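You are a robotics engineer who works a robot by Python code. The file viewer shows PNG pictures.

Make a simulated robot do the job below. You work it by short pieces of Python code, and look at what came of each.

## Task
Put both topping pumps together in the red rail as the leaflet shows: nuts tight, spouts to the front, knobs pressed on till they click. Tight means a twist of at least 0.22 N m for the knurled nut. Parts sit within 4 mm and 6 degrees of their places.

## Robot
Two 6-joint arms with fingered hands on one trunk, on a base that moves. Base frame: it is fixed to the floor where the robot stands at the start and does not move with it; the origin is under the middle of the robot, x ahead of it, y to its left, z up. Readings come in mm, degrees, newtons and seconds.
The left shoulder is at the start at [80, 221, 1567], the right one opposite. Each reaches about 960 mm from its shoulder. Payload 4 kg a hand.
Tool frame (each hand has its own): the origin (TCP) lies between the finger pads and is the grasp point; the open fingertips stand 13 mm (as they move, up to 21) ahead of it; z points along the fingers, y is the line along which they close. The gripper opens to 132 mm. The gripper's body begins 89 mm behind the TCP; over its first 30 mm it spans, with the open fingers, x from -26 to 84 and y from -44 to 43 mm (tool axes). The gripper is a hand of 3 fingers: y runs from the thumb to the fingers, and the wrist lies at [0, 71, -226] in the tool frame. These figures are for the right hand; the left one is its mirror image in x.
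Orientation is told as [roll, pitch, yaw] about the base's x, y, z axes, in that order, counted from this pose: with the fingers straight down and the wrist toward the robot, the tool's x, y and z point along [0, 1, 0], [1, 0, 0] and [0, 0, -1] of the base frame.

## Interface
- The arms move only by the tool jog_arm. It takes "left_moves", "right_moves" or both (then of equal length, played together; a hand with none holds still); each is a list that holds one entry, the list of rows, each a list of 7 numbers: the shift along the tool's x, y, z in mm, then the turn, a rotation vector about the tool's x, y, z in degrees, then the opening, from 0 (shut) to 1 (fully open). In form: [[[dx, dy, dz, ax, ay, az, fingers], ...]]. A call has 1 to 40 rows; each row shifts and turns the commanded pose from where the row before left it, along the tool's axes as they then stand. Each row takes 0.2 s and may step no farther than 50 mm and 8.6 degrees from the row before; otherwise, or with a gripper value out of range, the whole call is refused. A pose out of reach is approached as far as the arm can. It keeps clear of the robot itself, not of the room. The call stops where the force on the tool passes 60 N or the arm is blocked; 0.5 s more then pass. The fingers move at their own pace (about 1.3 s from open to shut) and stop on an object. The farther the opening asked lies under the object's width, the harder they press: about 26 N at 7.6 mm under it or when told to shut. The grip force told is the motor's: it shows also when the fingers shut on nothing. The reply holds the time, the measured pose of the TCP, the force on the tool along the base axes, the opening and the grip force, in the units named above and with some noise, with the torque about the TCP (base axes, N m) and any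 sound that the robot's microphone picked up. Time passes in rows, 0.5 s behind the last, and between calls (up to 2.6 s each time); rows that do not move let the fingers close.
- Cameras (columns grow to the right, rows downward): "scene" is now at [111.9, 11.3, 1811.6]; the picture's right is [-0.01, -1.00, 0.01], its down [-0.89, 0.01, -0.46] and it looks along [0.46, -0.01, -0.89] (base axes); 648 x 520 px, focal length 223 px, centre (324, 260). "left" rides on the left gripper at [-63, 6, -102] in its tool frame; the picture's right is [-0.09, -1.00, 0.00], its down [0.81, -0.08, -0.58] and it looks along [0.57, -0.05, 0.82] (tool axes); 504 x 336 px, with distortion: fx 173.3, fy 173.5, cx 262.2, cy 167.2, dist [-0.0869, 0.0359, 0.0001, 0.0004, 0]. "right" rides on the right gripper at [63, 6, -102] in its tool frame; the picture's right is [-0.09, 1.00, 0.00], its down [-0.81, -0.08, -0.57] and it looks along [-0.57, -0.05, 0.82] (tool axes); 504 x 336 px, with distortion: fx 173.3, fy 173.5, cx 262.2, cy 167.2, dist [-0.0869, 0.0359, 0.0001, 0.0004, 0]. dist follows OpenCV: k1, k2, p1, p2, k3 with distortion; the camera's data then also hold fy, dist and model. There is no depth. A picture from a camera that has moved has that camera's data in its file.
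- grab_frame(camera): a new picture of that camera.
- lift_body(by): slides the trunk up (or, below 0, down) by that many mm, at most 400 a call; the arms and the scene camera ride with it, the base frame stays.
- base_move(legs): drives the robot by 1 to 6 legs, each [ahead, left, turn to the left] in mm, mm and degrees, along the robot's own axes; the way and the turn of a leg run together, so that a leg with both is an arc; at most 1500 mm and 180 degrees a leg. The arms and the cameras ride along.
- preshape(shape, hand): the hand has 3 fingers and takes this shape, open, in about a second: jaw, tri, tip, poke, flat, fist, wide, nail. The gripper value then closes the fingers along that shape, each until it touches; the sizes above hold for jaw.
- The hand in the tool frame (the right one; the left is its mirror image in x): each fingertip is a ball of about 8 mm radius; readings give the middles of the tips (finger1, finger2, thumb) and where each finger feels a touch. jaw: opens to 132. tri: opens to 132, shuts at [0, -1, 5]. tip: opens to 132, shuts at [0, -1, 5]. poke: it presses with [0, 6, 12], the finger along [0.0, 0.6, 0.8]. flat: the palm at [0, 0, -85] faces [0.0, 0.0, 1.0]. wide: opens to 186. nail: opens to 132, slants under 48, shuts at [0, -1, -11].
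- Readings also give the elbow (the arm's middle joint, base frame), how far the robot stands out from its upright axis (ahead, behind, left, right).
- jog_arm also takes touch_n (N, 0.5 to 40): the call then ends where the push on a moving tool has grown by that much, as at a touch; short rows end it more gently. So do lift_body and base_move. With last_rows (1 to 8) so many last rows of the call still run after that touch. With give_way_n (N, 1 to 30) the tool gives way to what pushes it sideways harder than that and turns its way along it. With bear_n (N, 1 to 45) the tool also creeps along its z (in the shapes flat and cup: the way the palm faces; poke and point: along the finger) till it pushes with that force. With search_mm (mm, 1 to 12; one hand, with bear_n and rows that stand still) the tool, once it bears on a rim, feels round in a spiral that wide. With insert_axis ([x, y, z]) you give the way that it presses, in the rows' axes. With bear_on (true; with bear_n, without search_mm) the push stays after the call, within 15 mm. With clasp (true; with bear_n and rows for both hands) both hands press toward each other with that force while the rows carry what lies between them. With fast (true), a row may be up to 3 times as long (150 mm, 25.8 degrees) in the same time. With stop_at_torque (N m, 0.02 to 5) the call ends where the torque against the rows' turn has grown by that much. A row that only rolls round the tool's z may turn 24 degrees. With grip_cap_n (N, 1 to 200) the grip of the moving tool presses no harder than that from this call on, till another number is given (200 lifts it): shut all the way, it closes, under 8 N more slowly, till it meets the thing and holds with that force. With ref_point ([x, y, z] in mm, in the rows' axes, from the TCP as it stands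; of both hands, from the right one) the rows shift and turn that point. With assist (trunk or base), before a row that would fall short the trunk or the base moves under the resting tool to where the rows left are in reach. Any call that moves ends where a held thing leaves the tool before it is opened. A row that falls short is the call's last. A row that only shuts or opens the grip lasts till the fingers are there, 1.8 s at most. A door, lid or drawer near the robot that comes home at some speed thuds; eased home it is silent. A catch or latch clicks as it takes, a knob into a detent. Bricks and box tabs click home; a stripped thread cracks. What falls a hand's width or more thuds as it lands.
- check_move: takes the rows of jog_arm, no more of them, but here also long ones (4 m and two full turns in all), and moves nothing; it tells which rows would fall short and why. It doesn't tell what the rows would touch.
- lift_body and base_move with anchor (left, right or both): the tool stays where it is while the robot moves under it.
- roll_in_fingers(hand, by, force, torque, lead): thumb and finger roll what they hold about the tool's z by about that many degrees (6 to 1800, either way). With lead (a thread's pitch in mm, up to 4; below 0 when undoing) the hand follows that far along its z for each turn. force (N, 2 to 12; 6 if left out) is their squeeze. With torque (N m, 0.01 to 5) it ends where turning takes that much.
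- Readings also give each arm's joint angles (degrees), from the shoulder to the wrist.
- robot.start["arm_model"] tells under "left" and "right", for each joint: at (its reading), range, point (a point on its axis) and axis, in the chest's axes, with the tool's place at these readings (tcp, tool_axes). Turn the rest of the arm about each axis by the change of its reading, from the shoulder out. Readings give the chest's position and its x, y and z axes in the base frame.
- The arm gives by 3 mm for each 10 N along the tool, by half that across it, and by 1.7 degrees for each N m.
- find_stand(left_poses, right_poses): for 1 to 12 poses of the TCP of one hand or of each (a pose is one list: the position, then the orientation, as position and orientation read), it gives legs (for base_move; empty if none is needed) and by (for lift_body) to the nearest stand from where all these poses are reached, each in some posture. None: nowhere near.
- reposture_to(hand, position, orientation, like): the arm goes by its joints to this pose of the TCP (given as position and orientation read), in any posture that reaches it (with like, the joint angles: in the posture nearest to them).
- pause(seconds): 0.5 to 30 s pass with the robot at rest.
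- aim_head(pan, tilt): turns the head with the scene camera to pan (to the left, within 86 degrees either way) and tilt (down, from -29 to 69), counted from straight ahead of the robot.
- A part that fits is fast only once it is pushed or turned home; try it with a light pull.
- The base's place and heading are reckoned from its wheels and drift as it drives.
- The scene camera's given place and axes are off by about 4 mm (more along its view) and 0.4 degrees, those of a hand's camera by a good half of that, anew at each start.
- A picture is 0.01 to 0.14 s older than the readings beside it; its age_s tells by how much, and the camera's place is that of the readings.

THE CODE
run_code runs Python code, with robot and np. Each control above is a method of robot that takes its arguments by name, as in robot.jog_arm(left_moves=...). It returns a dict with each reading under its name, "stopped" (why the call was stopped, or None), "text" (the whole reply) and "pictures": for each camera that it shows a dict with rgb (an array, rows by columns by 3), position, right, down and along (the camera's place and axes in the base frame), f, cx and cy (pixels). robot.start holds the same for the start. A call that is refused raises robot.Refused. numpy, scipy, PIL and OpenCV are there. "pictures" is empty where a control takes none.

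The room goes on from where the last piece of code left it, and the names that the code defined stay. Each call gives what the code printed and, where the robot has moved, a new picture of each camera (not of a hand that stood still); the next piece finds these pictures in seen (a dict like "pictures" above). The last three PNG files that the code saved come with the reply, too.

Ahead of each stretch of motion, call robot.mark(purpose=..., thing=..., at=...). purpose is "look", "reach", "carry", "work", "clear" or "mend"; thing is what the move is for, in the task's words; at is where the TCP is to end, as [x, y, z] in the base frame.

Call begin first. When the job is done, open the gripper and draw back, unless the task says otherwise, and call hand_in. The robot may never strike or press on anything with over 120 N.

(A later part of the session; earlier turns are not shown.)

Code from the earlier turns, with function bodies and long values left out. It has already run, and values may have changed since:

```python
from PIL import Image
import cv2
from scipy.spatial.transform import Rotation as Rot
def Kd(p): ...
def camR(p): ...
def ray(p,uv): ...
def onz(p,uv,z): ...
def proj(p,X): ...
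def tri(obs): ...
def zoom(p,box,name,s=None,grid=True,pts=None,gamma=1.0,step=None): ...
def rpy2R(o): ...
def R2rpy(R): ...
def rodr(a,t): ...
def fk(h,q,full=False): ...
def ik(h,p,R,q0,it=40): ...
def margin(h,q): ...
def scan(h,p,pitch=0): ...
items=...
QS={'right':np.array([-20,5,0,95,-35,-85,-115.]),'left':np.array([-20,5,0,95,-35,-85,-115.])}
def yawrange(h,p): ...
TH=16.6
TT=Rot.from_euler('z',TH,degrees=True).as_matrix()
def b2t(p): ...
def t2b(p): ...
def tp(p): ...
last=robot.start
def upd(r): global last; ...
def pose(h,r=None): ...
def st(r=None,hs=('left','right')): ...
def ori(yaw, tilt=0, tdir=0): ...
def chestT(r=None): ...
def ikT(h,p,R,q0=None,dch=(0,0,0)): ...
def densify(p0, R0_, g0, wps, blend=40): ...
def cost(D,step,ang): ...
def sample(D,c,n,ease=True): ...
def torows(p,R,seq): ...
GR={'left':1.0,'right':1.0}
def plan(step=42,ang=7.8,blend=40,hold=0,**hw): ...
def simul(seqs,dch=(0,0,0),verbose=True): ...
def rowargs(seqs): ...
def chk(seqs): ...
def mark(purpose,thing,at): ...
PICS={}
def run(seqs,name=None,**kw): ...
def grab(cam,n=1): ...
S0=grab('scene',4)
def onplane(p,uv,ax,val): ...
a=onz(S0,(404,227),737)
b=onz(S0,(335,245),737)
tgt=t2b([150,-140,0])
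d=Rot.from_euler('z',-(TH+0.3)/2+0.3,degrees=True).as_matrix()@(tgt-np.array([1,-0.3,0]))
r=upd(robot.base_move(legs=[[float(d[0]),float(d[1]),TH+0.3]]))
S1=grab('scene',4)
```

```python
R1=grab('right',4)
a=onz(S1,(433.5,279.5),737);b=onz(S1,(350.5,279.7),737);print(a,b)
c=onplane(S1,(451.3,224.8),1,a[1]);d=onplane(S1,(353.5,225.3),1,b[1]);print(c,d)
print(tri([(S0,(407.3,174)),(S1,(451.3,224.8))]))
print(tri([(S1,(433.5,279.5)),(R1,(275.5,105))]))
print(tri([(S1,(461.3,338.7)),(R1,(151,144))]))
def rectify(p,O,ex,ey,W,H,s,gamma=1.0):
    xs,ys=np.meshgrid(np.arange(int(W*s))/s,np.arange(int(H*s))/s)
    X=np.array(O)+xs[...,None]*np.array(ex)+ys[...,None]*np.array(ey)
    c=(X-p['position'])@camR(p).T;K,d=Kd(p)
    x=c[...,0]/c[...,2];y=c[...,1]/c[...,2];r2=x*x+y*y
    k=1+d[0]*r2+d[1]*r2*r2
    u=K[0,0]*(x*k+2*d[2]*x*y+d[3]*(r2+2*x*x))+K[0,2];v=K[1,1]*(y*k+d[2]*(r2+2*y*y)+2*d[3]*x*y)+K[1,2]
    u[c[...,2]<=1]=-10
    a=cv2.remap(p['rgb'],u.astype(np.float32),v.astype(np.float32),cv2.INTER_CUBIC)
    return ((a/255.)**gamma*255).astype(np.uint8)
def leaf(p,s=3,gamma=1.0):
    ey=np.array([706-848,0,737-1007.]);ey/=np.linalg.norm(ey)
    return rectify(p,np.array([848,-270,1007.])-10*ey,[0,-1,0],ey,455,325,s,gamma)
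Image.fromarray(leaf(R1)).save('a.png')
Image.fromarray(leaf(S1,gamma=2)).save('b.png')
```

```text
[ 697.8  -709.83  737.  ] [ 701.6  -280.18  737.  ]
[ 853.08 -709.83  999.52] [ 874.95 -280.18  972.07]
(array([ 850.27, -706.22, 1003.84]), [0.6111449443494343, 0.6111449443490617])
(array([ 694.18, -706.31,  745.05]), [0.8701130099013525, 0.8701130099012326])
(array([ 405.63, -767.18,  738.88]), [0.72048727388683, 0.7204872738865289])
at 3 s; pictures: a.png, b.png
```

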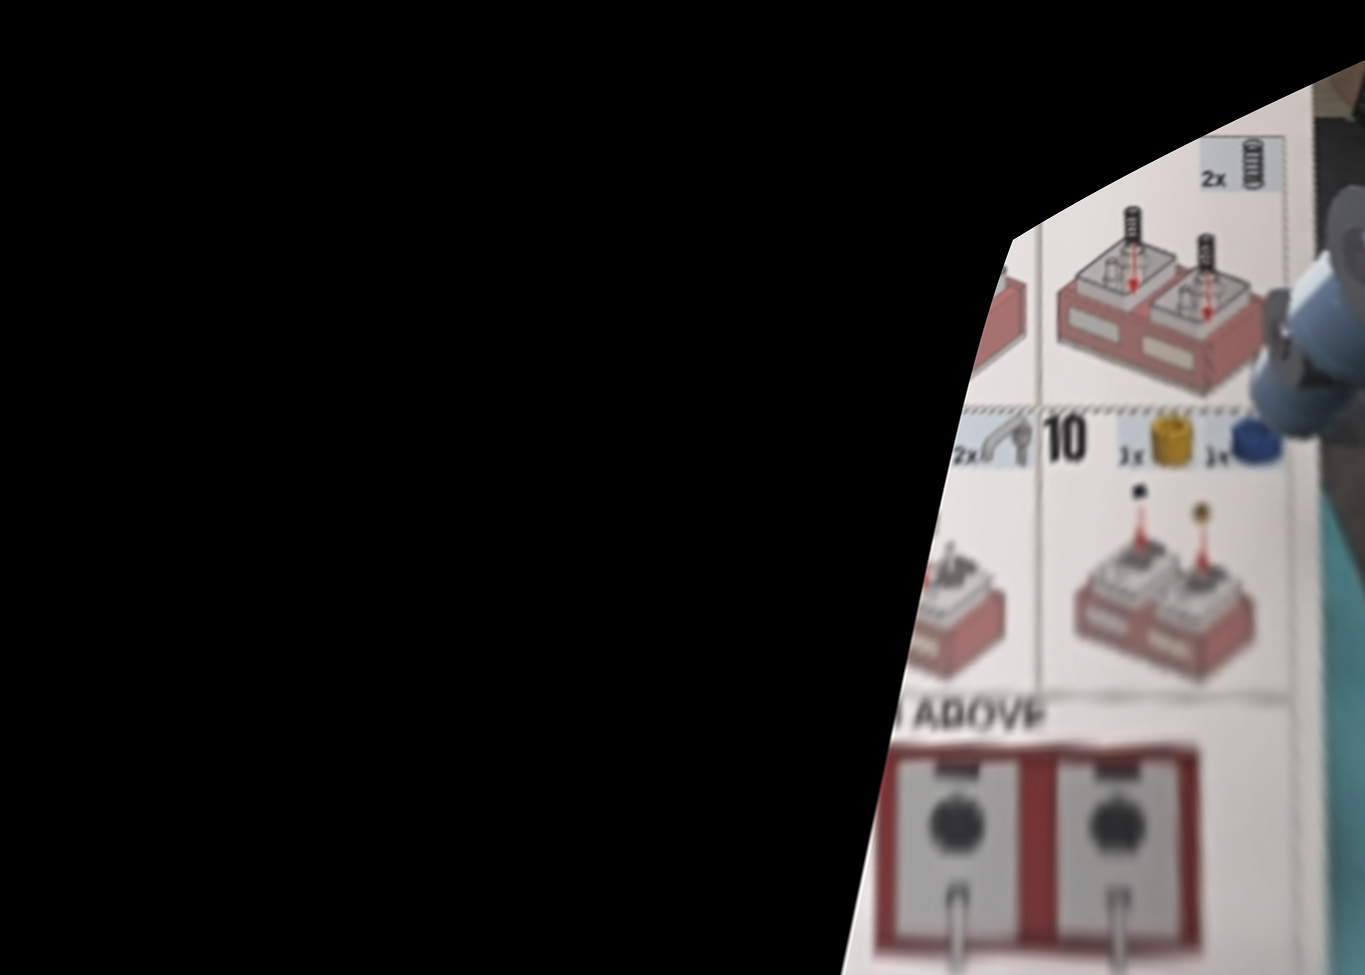

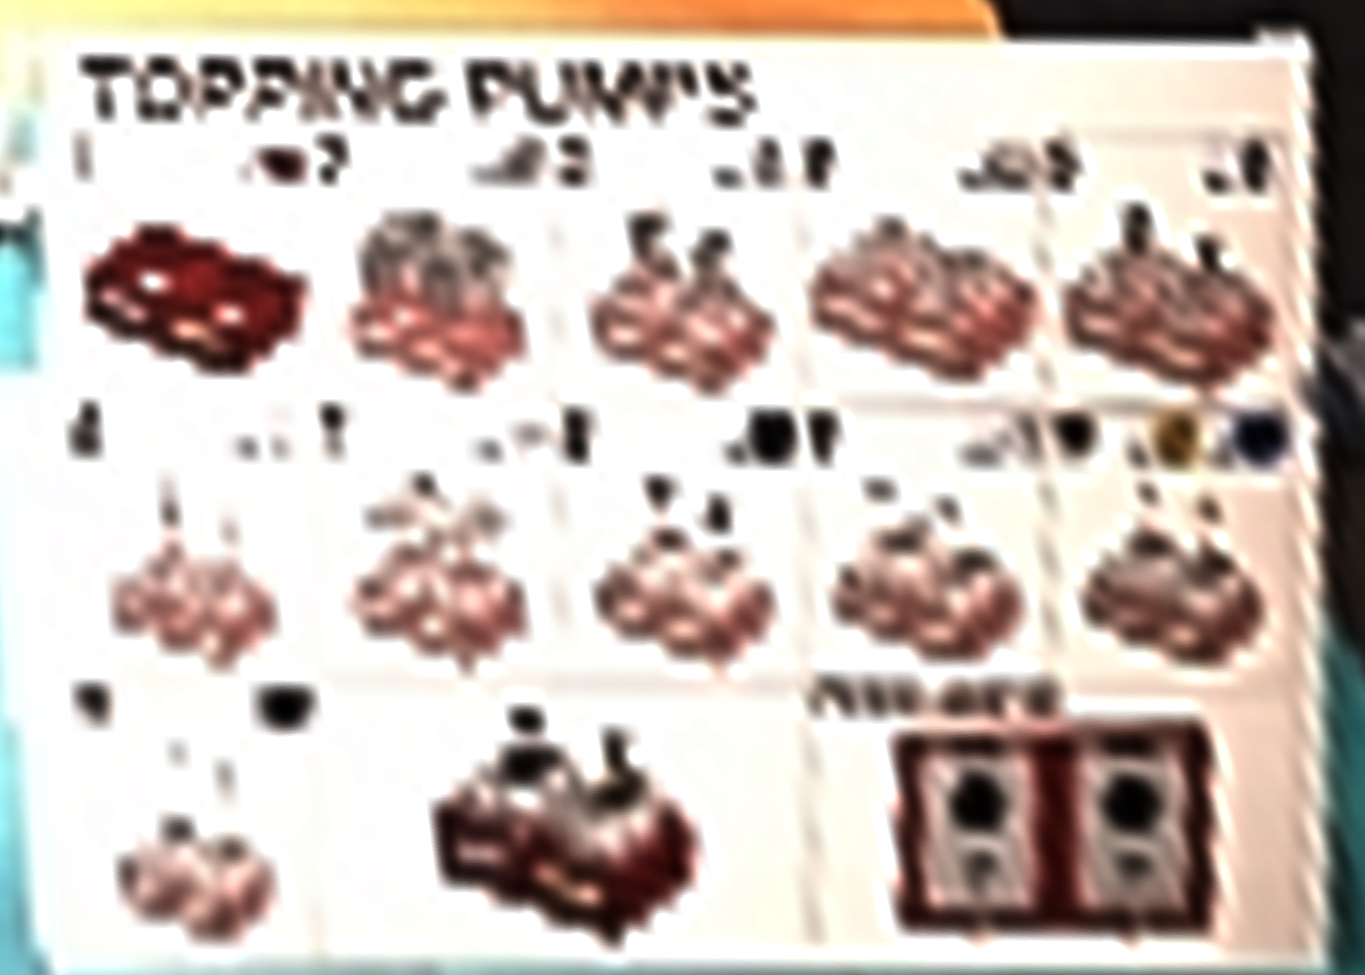

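```python
sq=plan(right=[([690,-580,1020],None,1),([738,-480,1003],ori(90,42),1)],left=[([600,270,990],ori(-90,15),1)])
simul(sq);chk(sq);
def clear_leaf(seq,h='right'):
    n=np.array([-.883,0,.47]);m=1e9
    sx=1 if h=='right' else -1
    for p,R,g in seq:
        for t in ([12,82,13],[-12,82,13],[0,-84,13],[84*sx,0,-90]):
            X=p+R@np.array(t)
            if -720<X[1]<-270 and X[2]<1030: m=min(m,(X-[700,0,737])@n)
    return m
print(clear_leaf(sq['right']))
```

```text
right rows 14 min margin -1.9 at 0 [31, 34, 0, 52, -25, -117, -39] max err 0.0 end [7, -5, 0, 99, -44, -57, -69]
left rows 14 min margin 0.5 at 0 [41, 30, 0, 58, -29, -115, -51] max err 0.0 end [22, -8, 0, 108, -33, -73, -104]
every row is in reach
left fingertips at the last pose, as now bent (base frame): [[508.0, 355.0, 982.0], [530.0, 361.0, 988.0], [477.0, 501.0, 986.0]]
right fingertips at the last pose, as now bent (base frame): [[817.0, -179.0, 990.0], [834.0, -174.0, 1006.0], [867.0, -319.0, 999.0]]
59.77308682447441
at 3 s; pictures: scene
```

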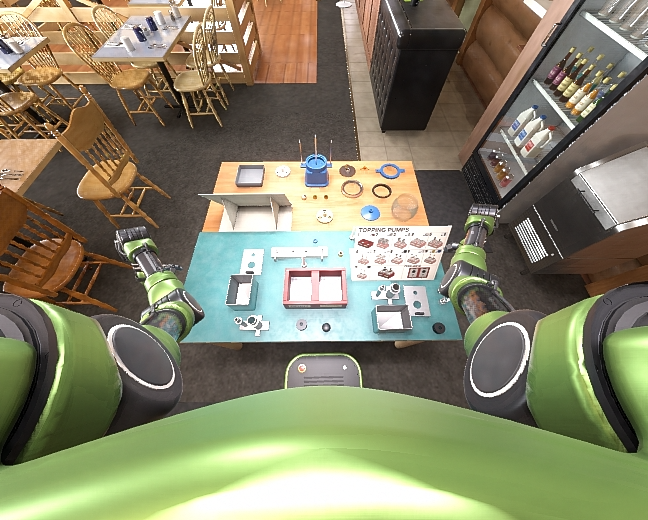

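```python
mark('look','leaflet',[738,-480,1003])
run(sq)
R2=grab('right',4);L2=grab('left',4);S2=grab('scene',4)
Image.fromarray(leaf(R2,3.4)).save('a.png')
zoom(L2,(0,0,504,300),'b.png',s=3)
```

```text
right p [ 736.5 -479.7 1002. ] rpy [-42.2  -0.1  90.2] F [ 0.3 -0.4 -0.4] T [-0.02  0.01  0.01] w 132.0 gf 0.0 q [9, -6, 0, 100, -43, -55, -70]
left p [598.9 268.8 990.3] rpy [ 15.1   0.3 -90.2] F [-0.   0.5  0.4] T [-0.01 -0.01  0.01] w 132.2 gf 0.0 q [21, -10, 0, 110, -33, -72, -103]
t 6.7 stopped None chest [ 175.5 -137.8 1567.1]
  > left joints allow a turn about the tool's z of: [50.0, -60.0]
  > right joints allow a turn about the tool's z of: [280.0, -50.0]
at 7 s; pictures: scene, right, left, a.png, b.png
```

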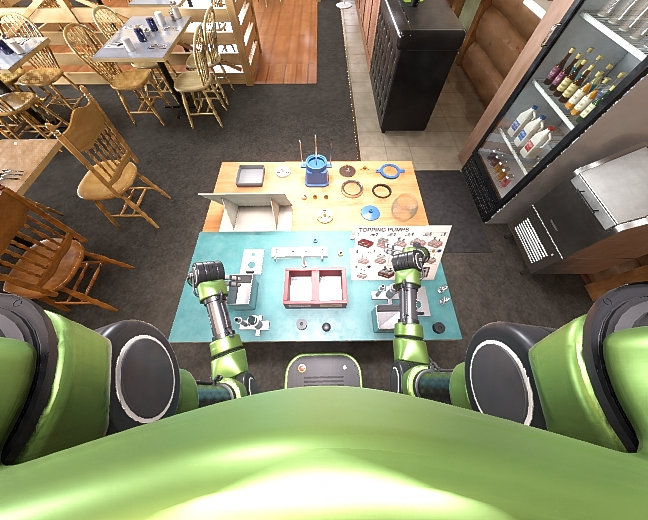

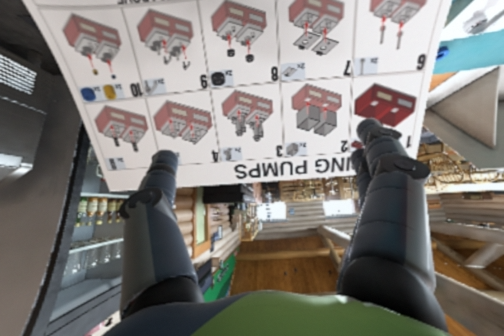

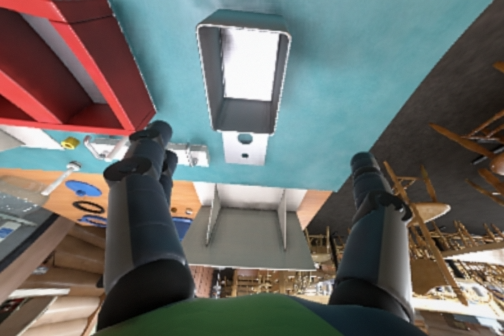

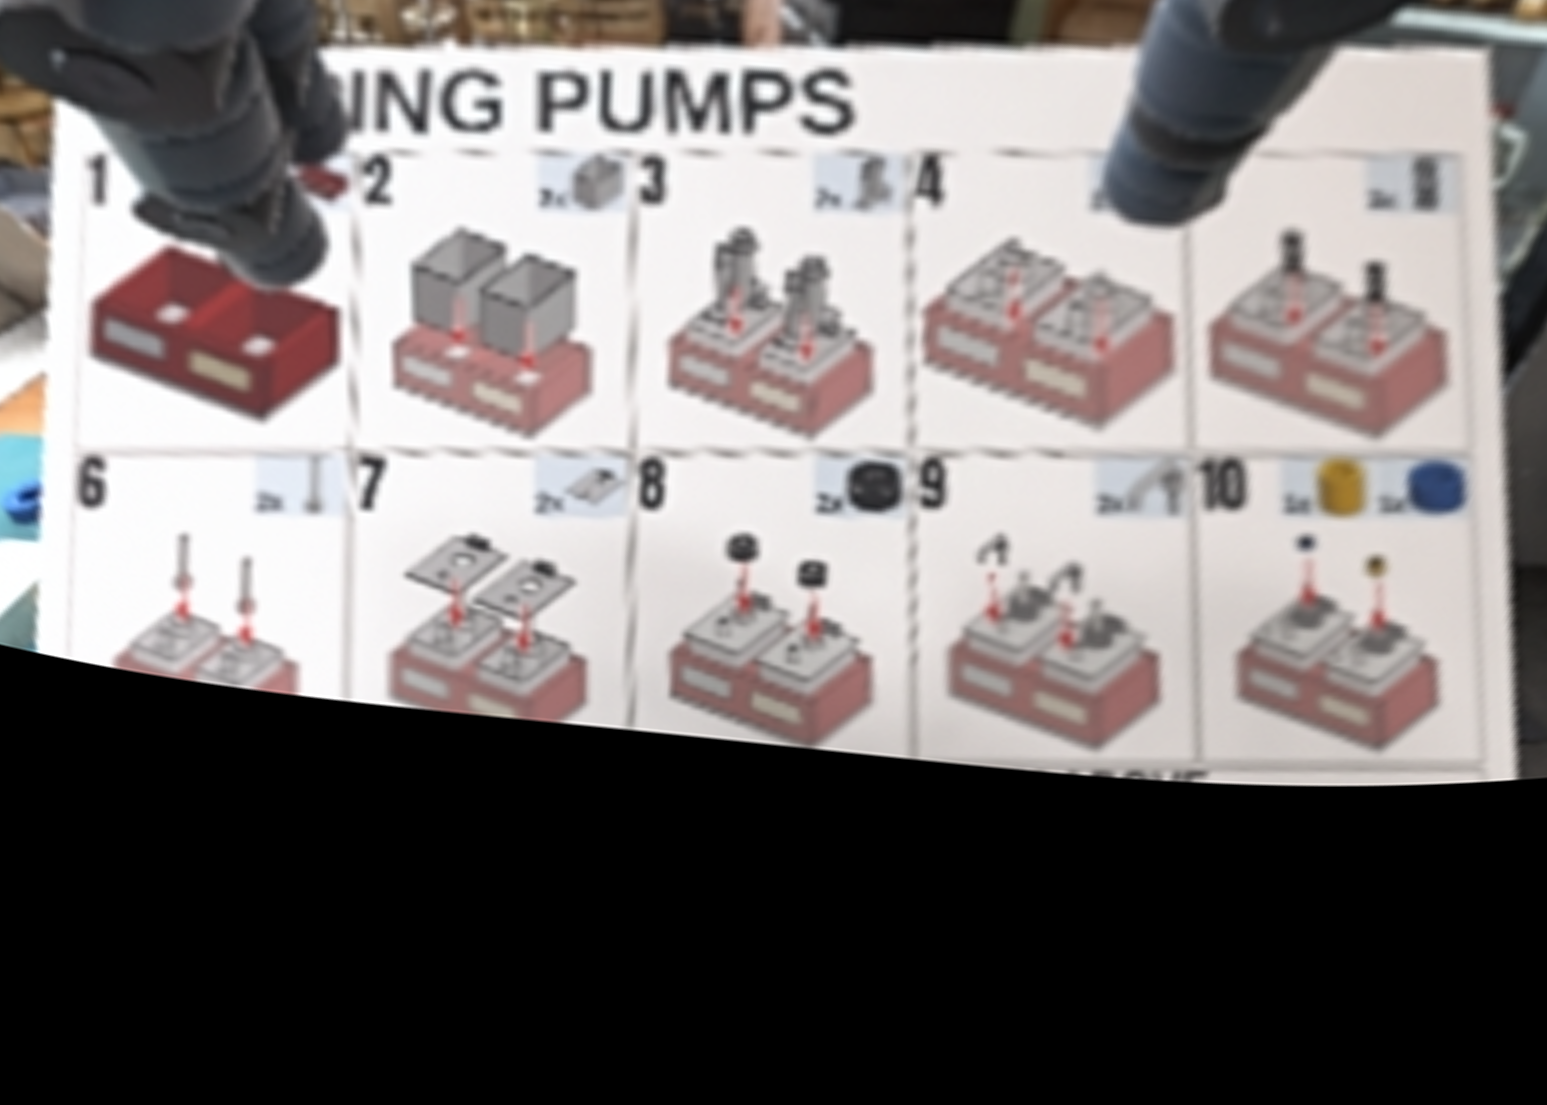

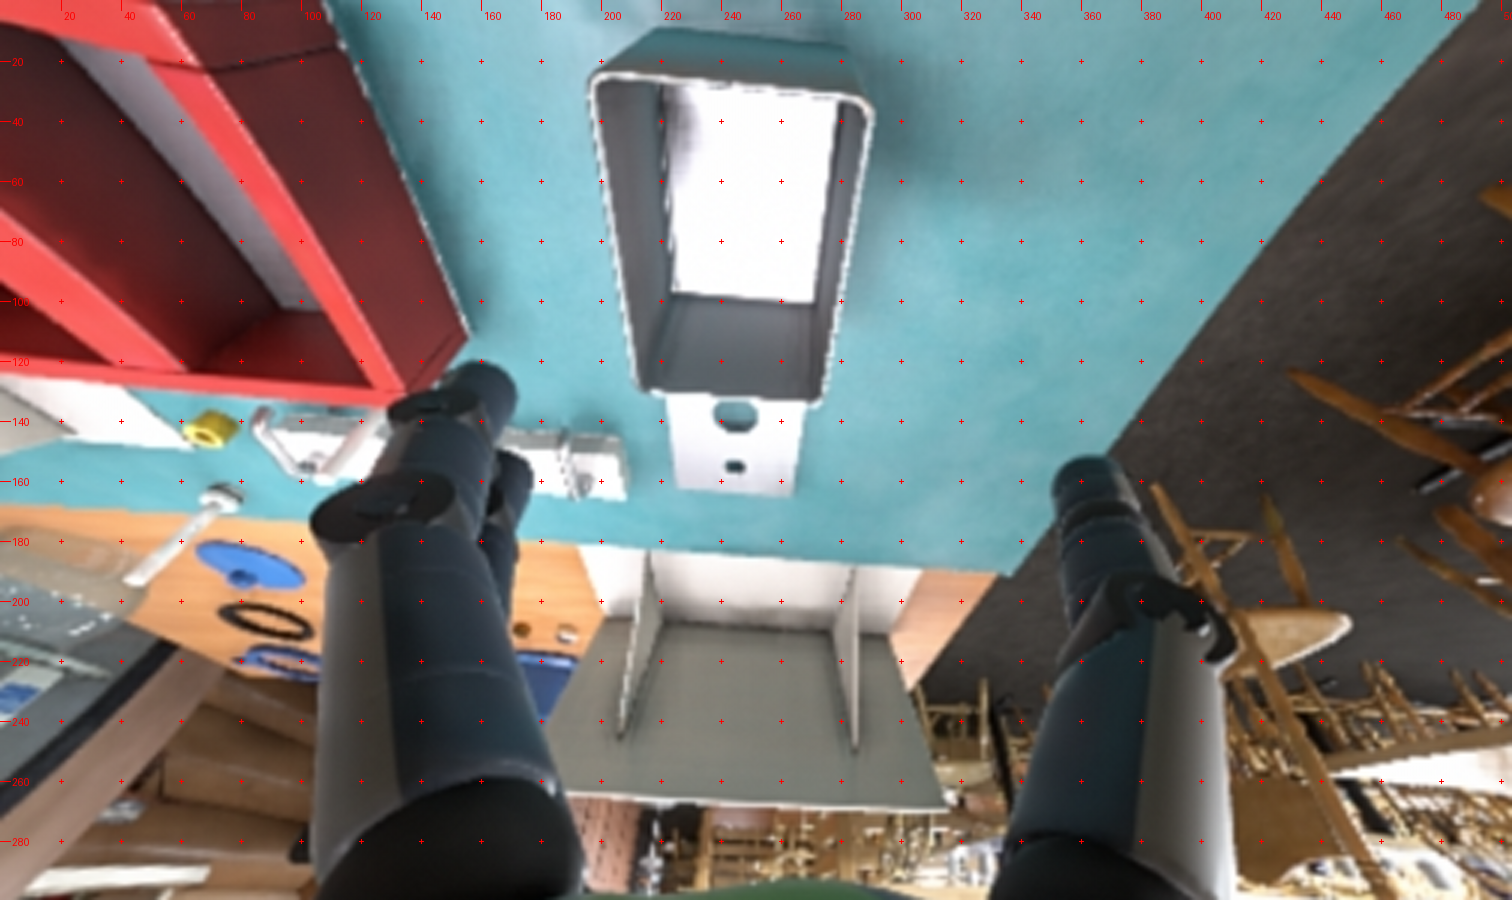

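```python
sq=plan(right=[([700,-455,965],ori(90,18),1)])
print(simul(sq),clear_leaf(sq['right']))
mark('look','leaflet',[700,-455,965])
run(sq)
R3=grab('right',4)
Image.fromarray(leaf(R3,3.4)).save('a.png')
Image.fromarray(leaf(R2,7)[300:950,1250:2500]).save('b.png')
```

```text
right rows 5 min margin 36.7 at 4 [3, 1, 0, 94, -41, -78, -84] max err 0.0 end [3, 1, 0, 94, -41, -78, -84]
True 78.20223563630397
right p [ 700.5 -453.7  965.9] rpy [-18.    0.4  89.7] F [-0.3  0.1 -0.5] T [-0.   -0.01 -0.01] w 132.0 gf 0.2 q [4, 0, 0, 95, -40, -77, -84]
t 8.3 stopped None chest [ 175.8 -137.7 1567.1]
  > right joints allow a turn about the tool's z of: [80.0, -70.0]
at 8 s; pictures: scene, right, a.png, b.png
```

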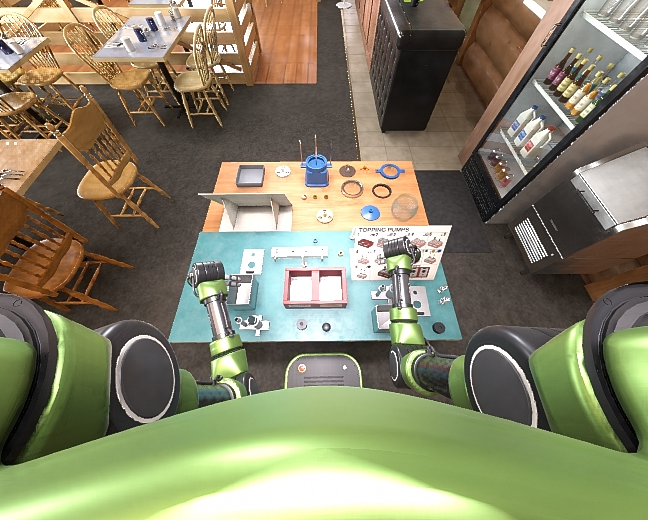

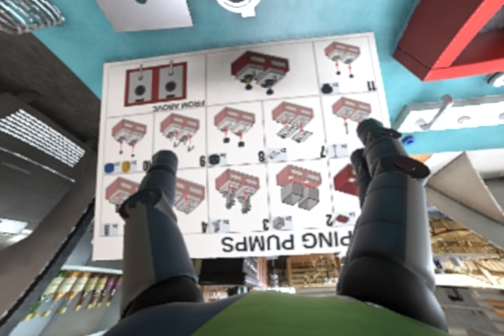

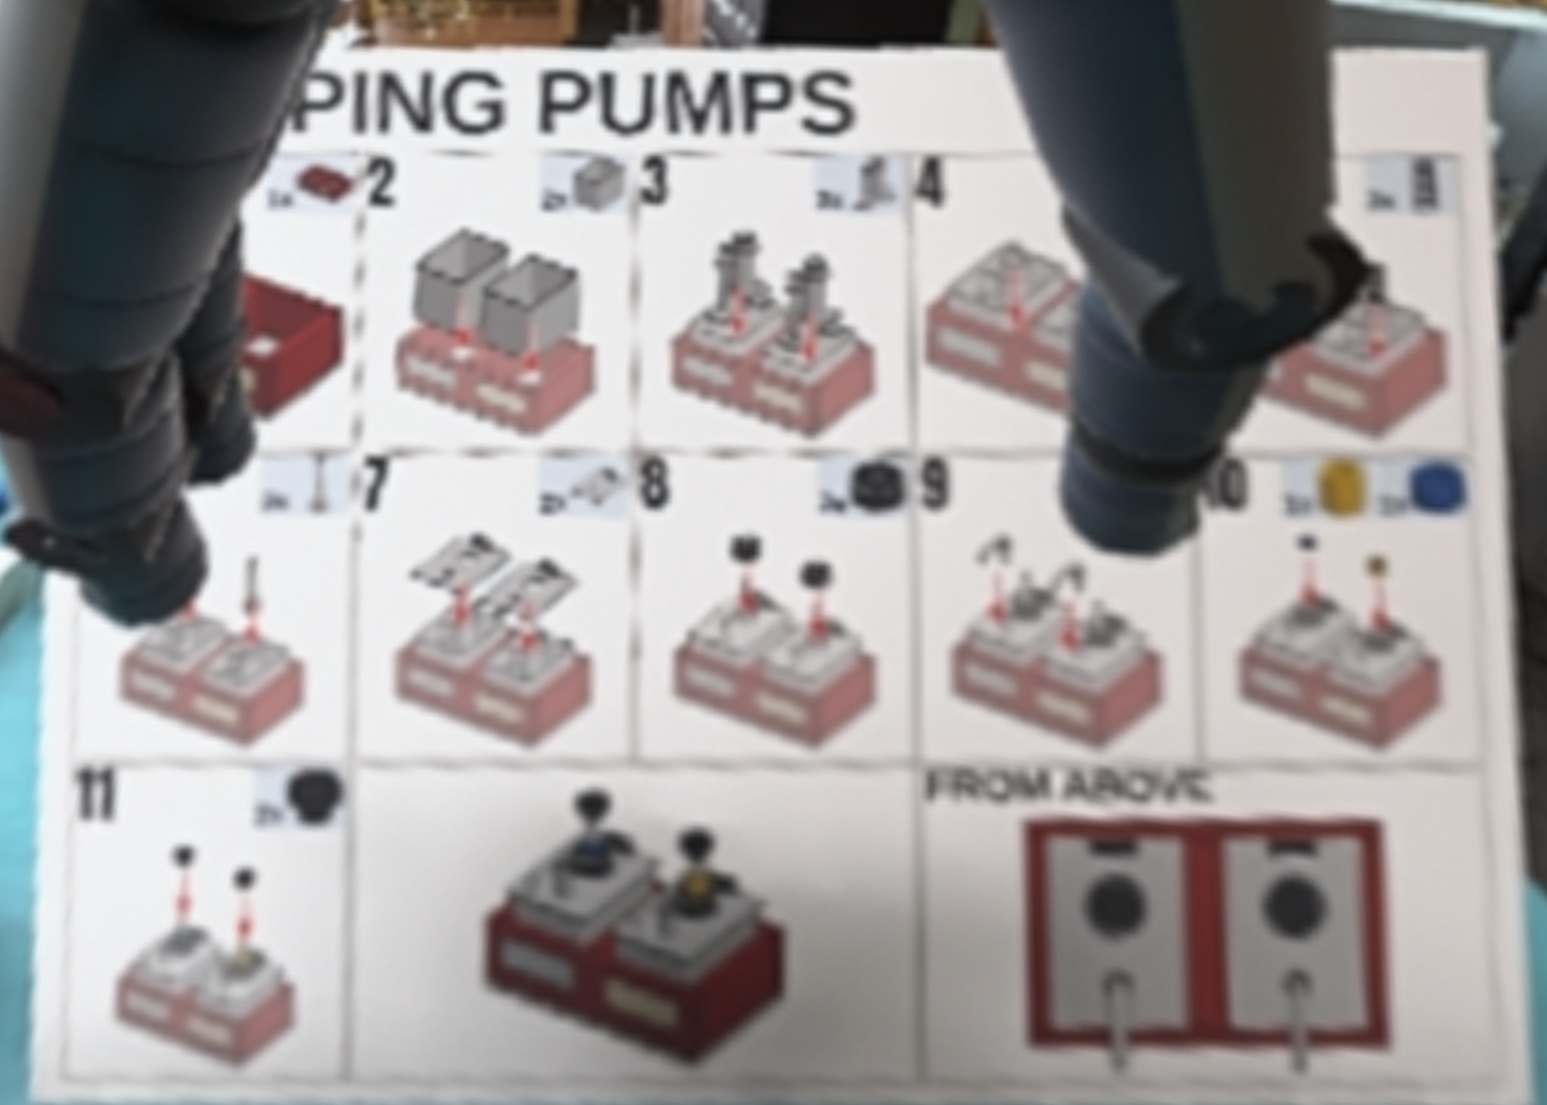

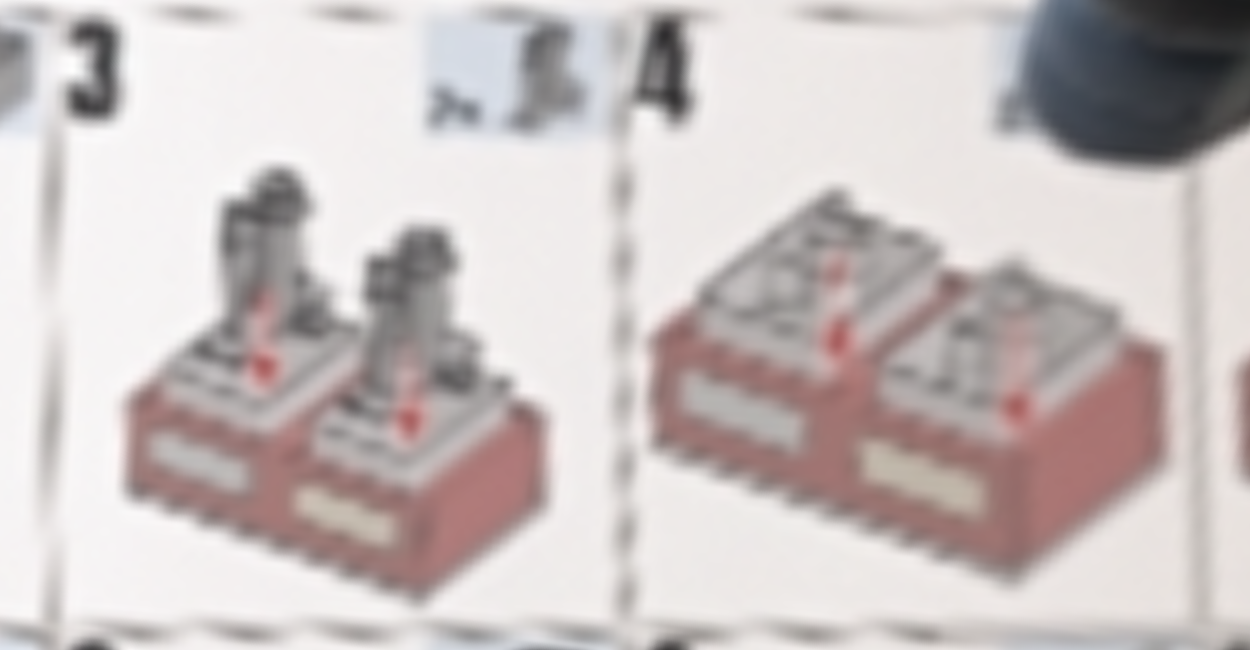

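```python
PICS.update(S0=S0,S1=S1,S2=S2,R1=R1,R2=R2,R3=R3,L2=L2)
for a,b in [((196,23.5),(249.5,304.3)),((292,33),(224.7,304)),((273.5,135),(229.7,273.4)),((212,129.5),(252.8,273.5))]:
    print(tri([(L2,a),(S1,b)]))
print('rail BL top',tri([(L2,(134,134.5)),(S1,(284.7,267.5))]))
print('rail BR top',tri([(R3,(424,81)),(S1,(344.7,267.5))]))
zoom(S1,(215,230,350,345),'a.png',gamma=2.2)
zoom(S1,(330,260,465,345),'b.png',gamma=2.2)
zoom(R3,(370,0,504,170),'c.png',gamma=1.3)
```

```text
(array([552.67, 190.32, 836.29]), [2.914297717039541, 2.9142977170397066])
(array([550.72, 295.28, 848.34]), [1.8980144743249494, 1.8980144743250162])
(array([690.79, 295.09, 854.73]), [2.3364931538010696, 2.3364931538011198])
(array([695.  , 192.56, 845.28]), [0.0046355990770093735, 0.004635599076888507])
rail BL top (array([725.99,  45.01, 838.9 ]), [1.409174283945477, 1.4091742839453896])
rail BR top (array([ 730.22, -244.07,  830.1 ]), [1.7798373272653558, 1.779837327265106])
at 8 s; pictures: a.png, b.png, c.png
```

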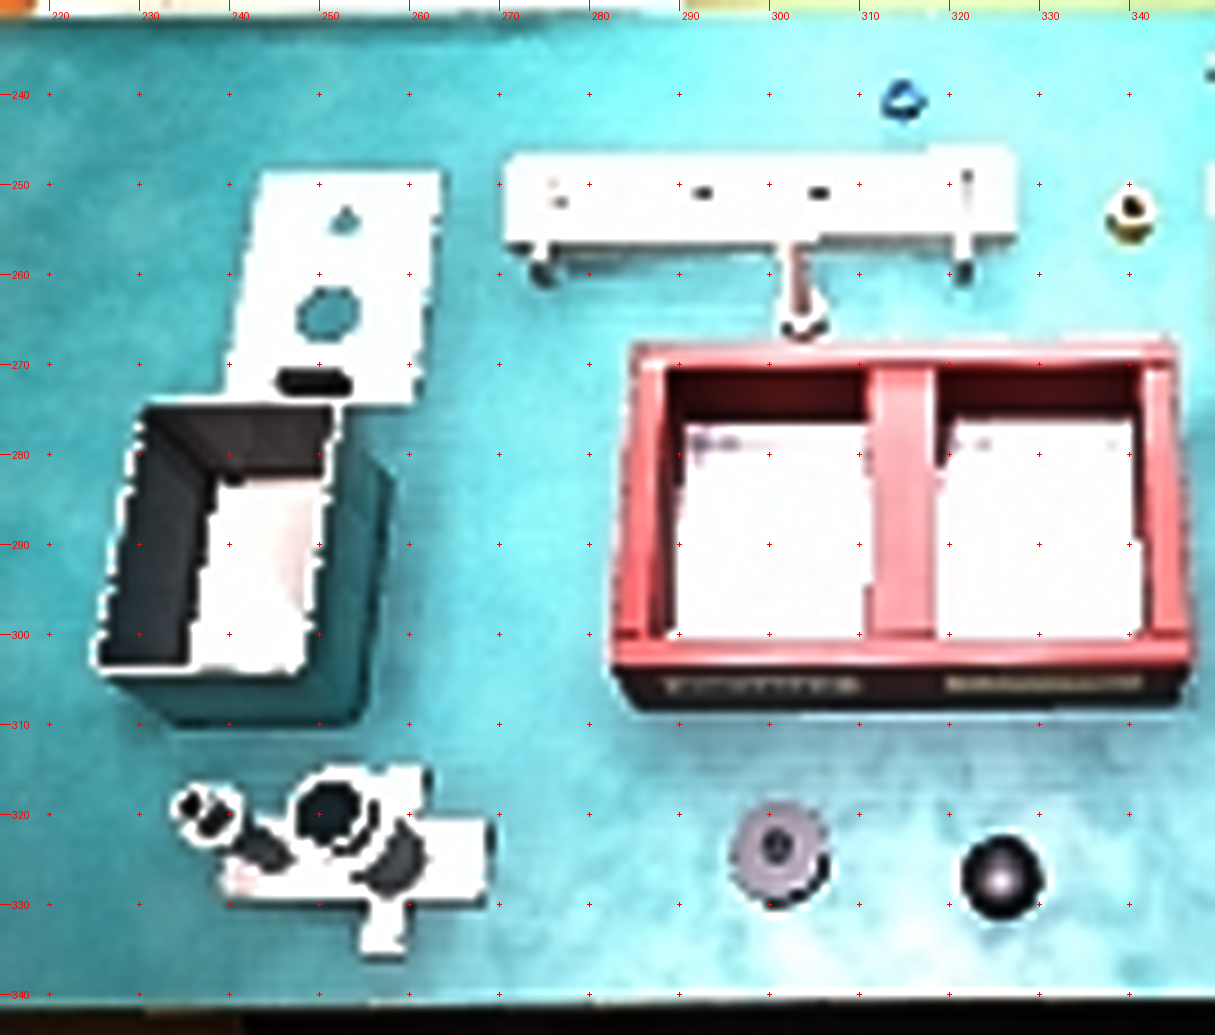

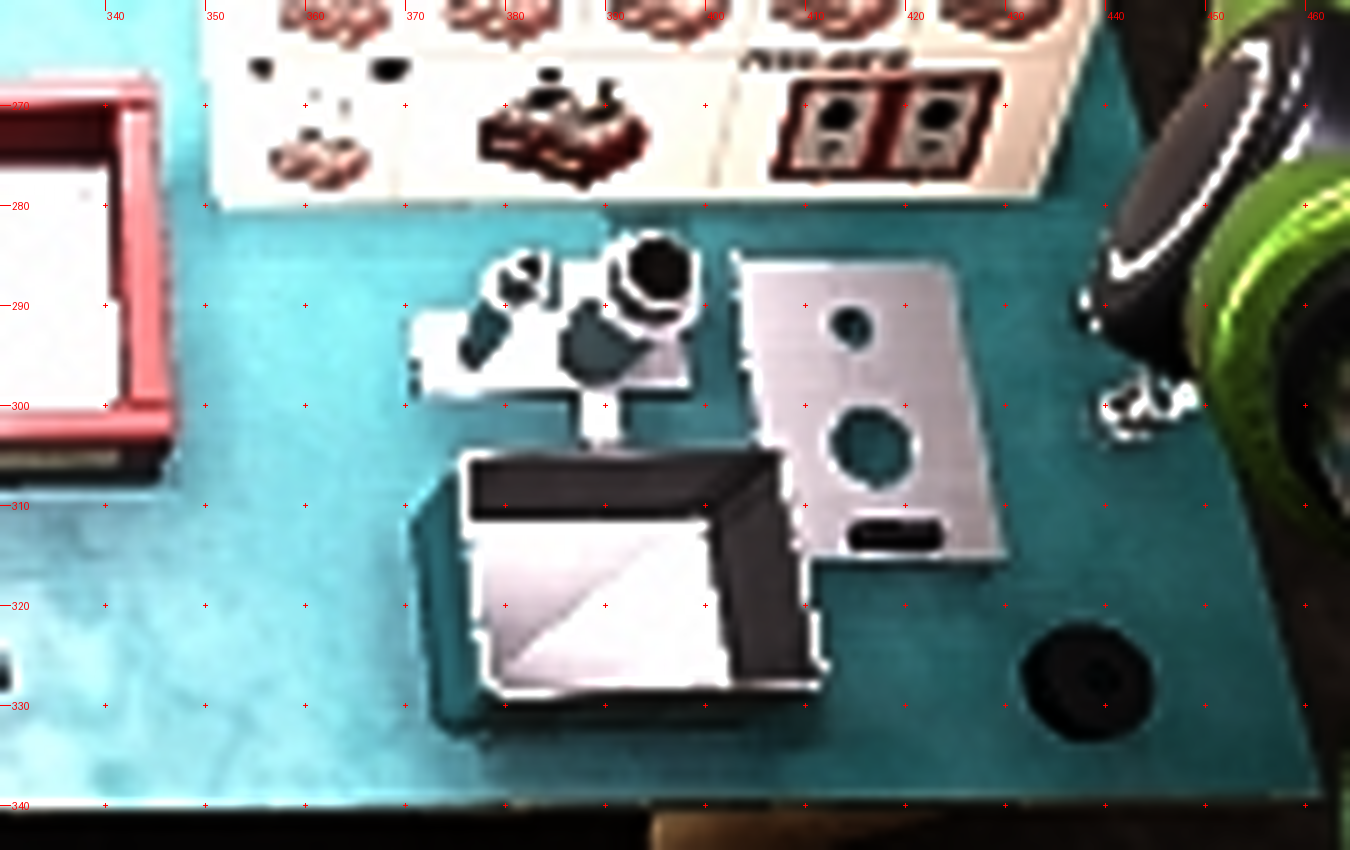

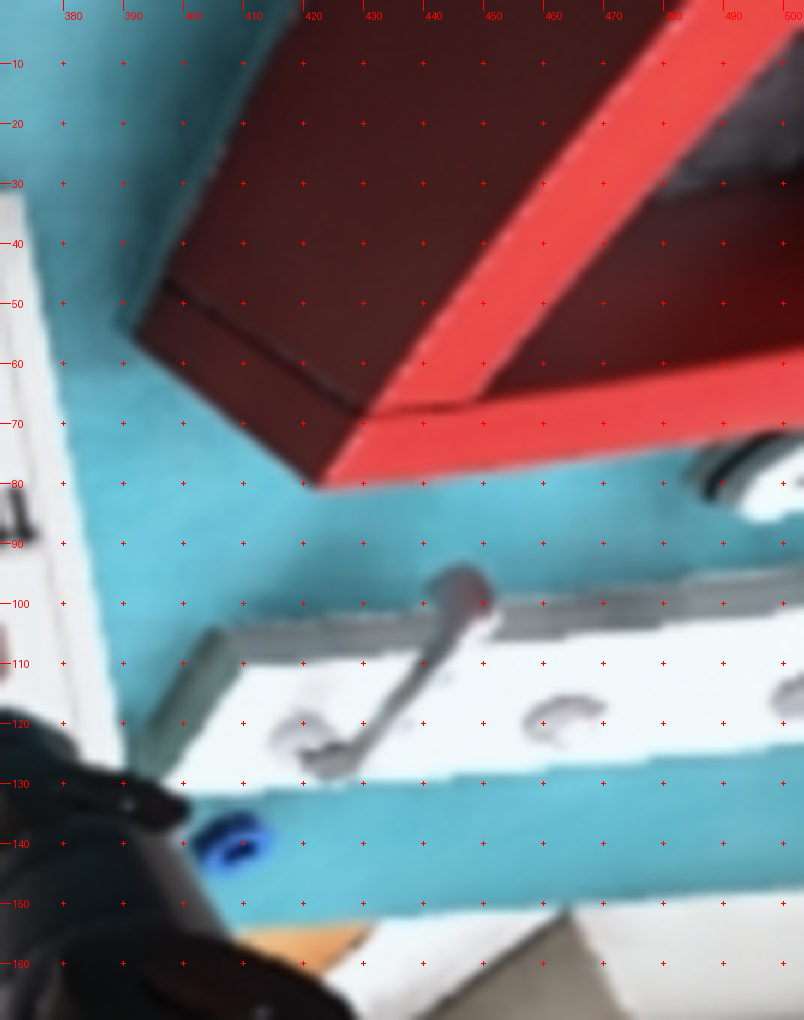

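```python
mark('reach','right jar',[485,-452,930])
upd(robot.preshape(shape='wide',hand='right'));st(hs=('right',));print(last['right_fingertips'])
R4=grab('right',6);PICS['R4']=R4
Image.fromarray(leaf(R4,3.4)).save('a.png')
```

```text
right p [ 700.6 -453.7  965.9] rpy [-18.    0.4  89.7] F [ 0.3 -0.3  0.1] T [-0.02 -0.04  0.02] w 185.8 gf 0.0 q [4, 0, 0, 95, -40, -77, -84]
t 9.2 stopped None chest [ 175.7 -137.6 1567.1]
[[12.2, 101.7, -11.6], [-11.3, 100.8, -12.0], [0.7, -103.1, -14.3]]
at 9 s; pictures: scene, right, a.png
```

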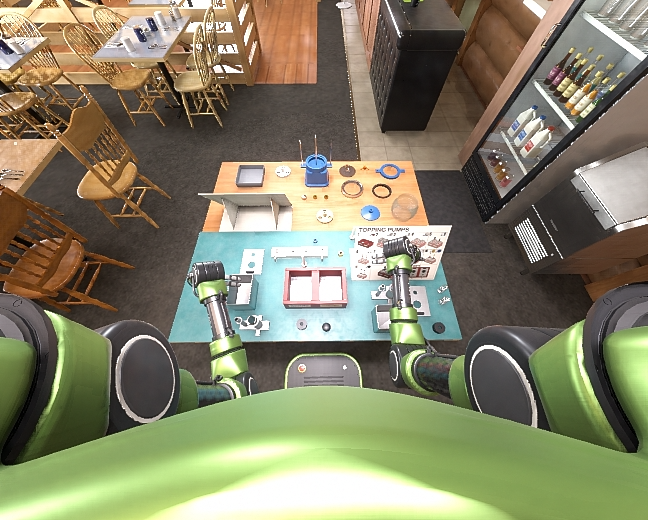

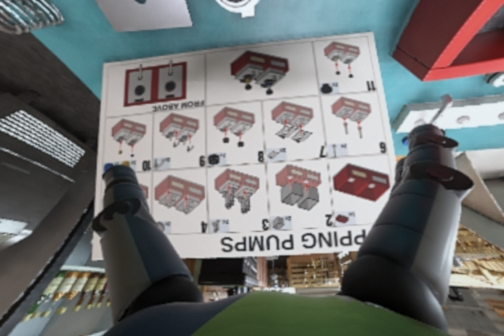

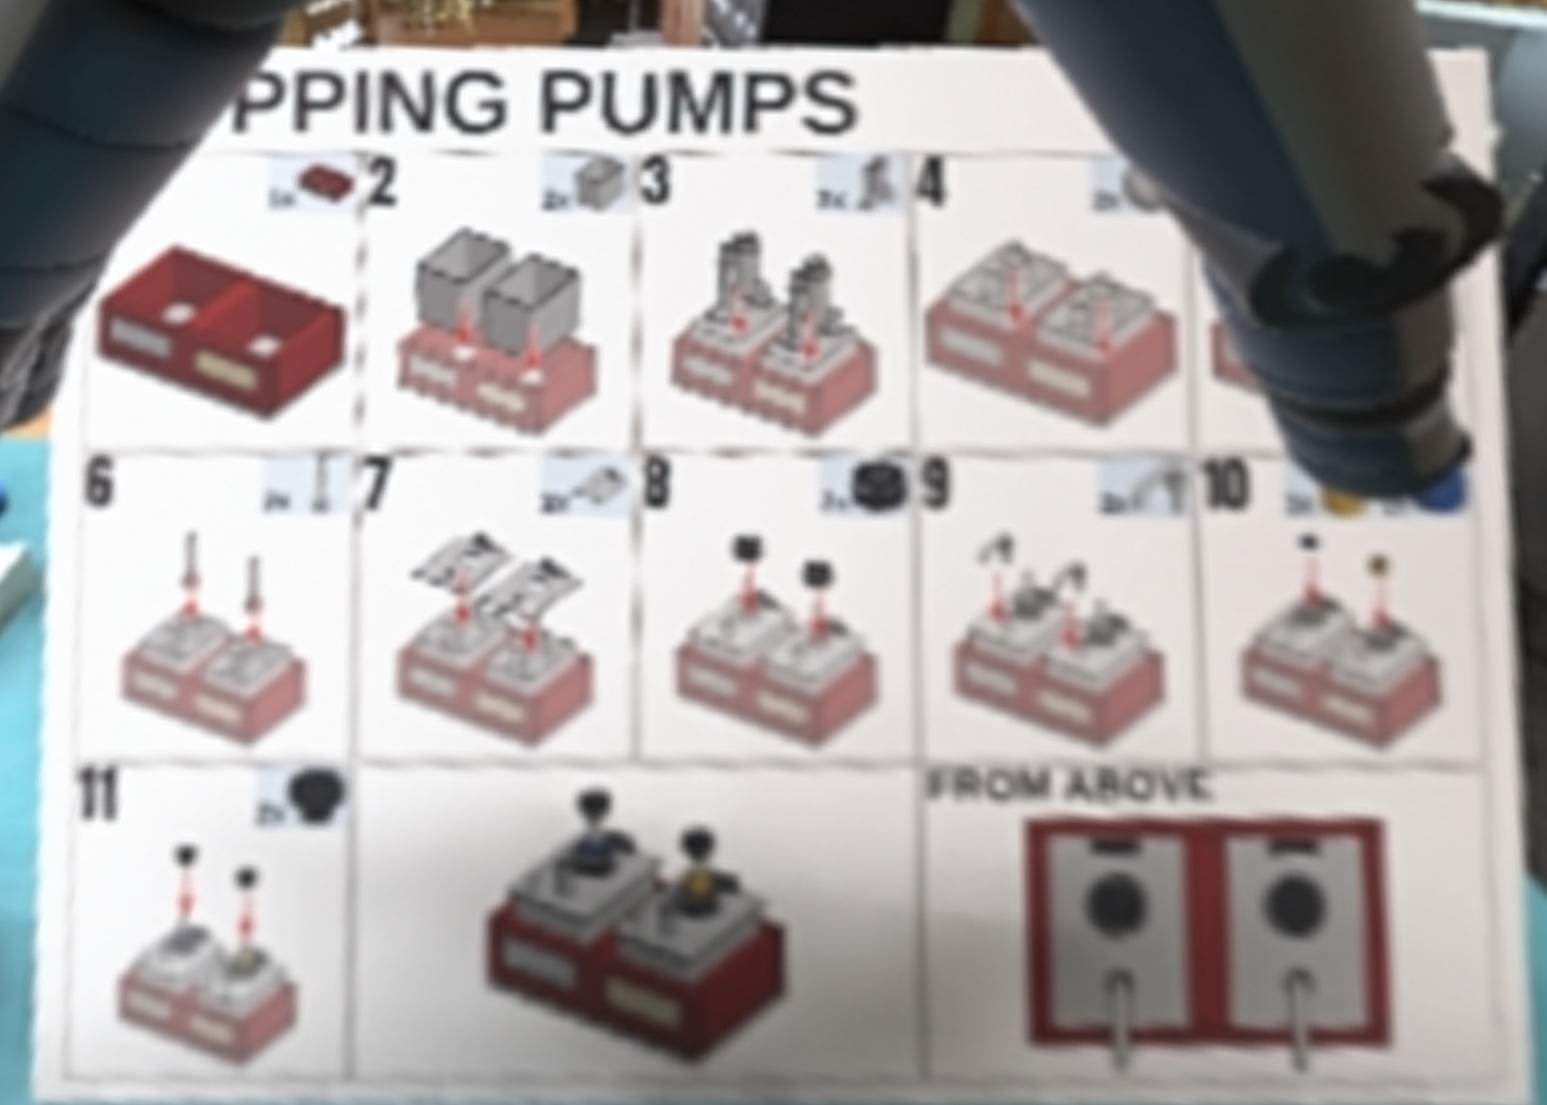

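```python
def tryik(h,lst,dch=(0,0,0)):
    q=np.array(last[h+'_joint angles'],float)
    for p,R in lst:
        q,e=ikT(h,p,R,q,dch);print('  ',h,np.round(p),R2rpy(R).round(),'e %.1f m %.1f'%(e,margin(h,q)),q.round().astype(int).tolist())
for t in (0,10):
    tryik('left',[([622,243,842],ori(-90,t)),([645,-28,965],ori(-90,t)),([645,-28,845],ori(-90,t))])
tryik('right',[([485,-452,930],ori(90)),([485,-452,842],ori(90)),([560,-320,965],ori(135)),([645,-172,965],ori(180)),([645,-172,845],ori(180))])
```

```text
left [622 243 842] [  0.   0. -90.] e 0.0 m 45.9 [14, 6, 0, 69, -41, -69, -90]
   left [645 -28 965] [  0.   0. -90.] e 0.0 m 6.7 [-23, 9, 0, 86, -38, -108, -75]
   left [645 -28 845] [  0.   0. -90.] e 0.0 m 24.4 [-23, 14, 0, 59, -36, -91, -61]
   left [622 243 842] [ 10.   0. -90.] e 0.0 m 54.2 [15, 0, 0, 75, -41, -61, -85]
   left [645 -28 965] [ 10.   0. -90.] e 0.0 m 12.0 [-25, 4, 0, 92, -41, -103, -68]
   left [645 -28 845] [ 10.   0. -90.] e 0.0 m 28.5 [-26, 8, 0, 67, -39, -87, -54]
   right [ 485 -452  930] [ 0.  0. 90.] e 0.0 m 27.9 [4, -20, 0, 110, -40, -87, -92]
   right [ 485 -452  842] [ 0.  0. 90.] e 0.0 m 38.8 [4, -17, 0, 92, -42, -76, -83]
   right [ 560 -320  965] [  0.   0. 135.] e 0.0 m 35.9 [-19, -14, 0, 111, -37, -79, -114]
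   right [ 645 -172  965] [  0.   0. 180.] e 0.0 m 26.1 [-30, 1, 0, 96, -22, -62, -146]
   right [ 645 -172  845] [  0.   0. 180.] e 0.0 m 37.1 [-30, 4, 0, 72, -28, -43, -135]
at 9 s; pictures: none, as the robot has not moved
```

```python
GR['right']=1.0
sq=plan(right=[([560,-452,955],None,1),([487,-452,915],ori(90),1)],left=[([622,243,915],ori(-90),1)])
simul(sq)
mark('reach','jars',[487,-452,915])
run(sq)
R5=grab('right',6);L5=grab('left',6);S5=grab('scene',4);PICS.update(R5=R5,L5=L5,S5=S5)
zoom(R5,(0,0,504,300),'a.png',s=3);zoom(L5,(0,0,504,300),'b.png',s=3)
```

```text
right rows 7 min margin 28.8 at 4 [3, -16, 0, 108, -40, -86, -91] max err 0.0 end [4, -20, 0, 107, -40, -85, -91]
left rows 7 min margin 35.8 at 6 [14, 3, 0, 85, -39, -79, -99] max err 0.0 end [14, 3, 0, 85, -39, -79, -99]
right p [ 486.8 -453.4  915.8] rpy [ 0.1 -0.3 90.2] F [-0.1 -0.4  0.5] T [ 0.   -0.02  0.02] w 185.7 gf 0.0 q [6, -21, 0, 108, -40, -83, -92]
left p [621.8 242.5 913.5] rpy [ -0.2  -0.1 -89.9] F [0.2 1.  0.1] T [0.   0.01 0.  ] w 132.2 gf 0.0 q [13, 1, 0, 87, -39, -80, -99]
t 11.2 stopped None chest [ 175.2 -137.6 1567.1]
  > left joints allow a turn about the tool's z of: [60.0, -70.0]
  > right joints allow a turn about the tool's z of: [50.0, -50.0]
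at 11 s; pictures: scene, right, left, a.png, b.png
```

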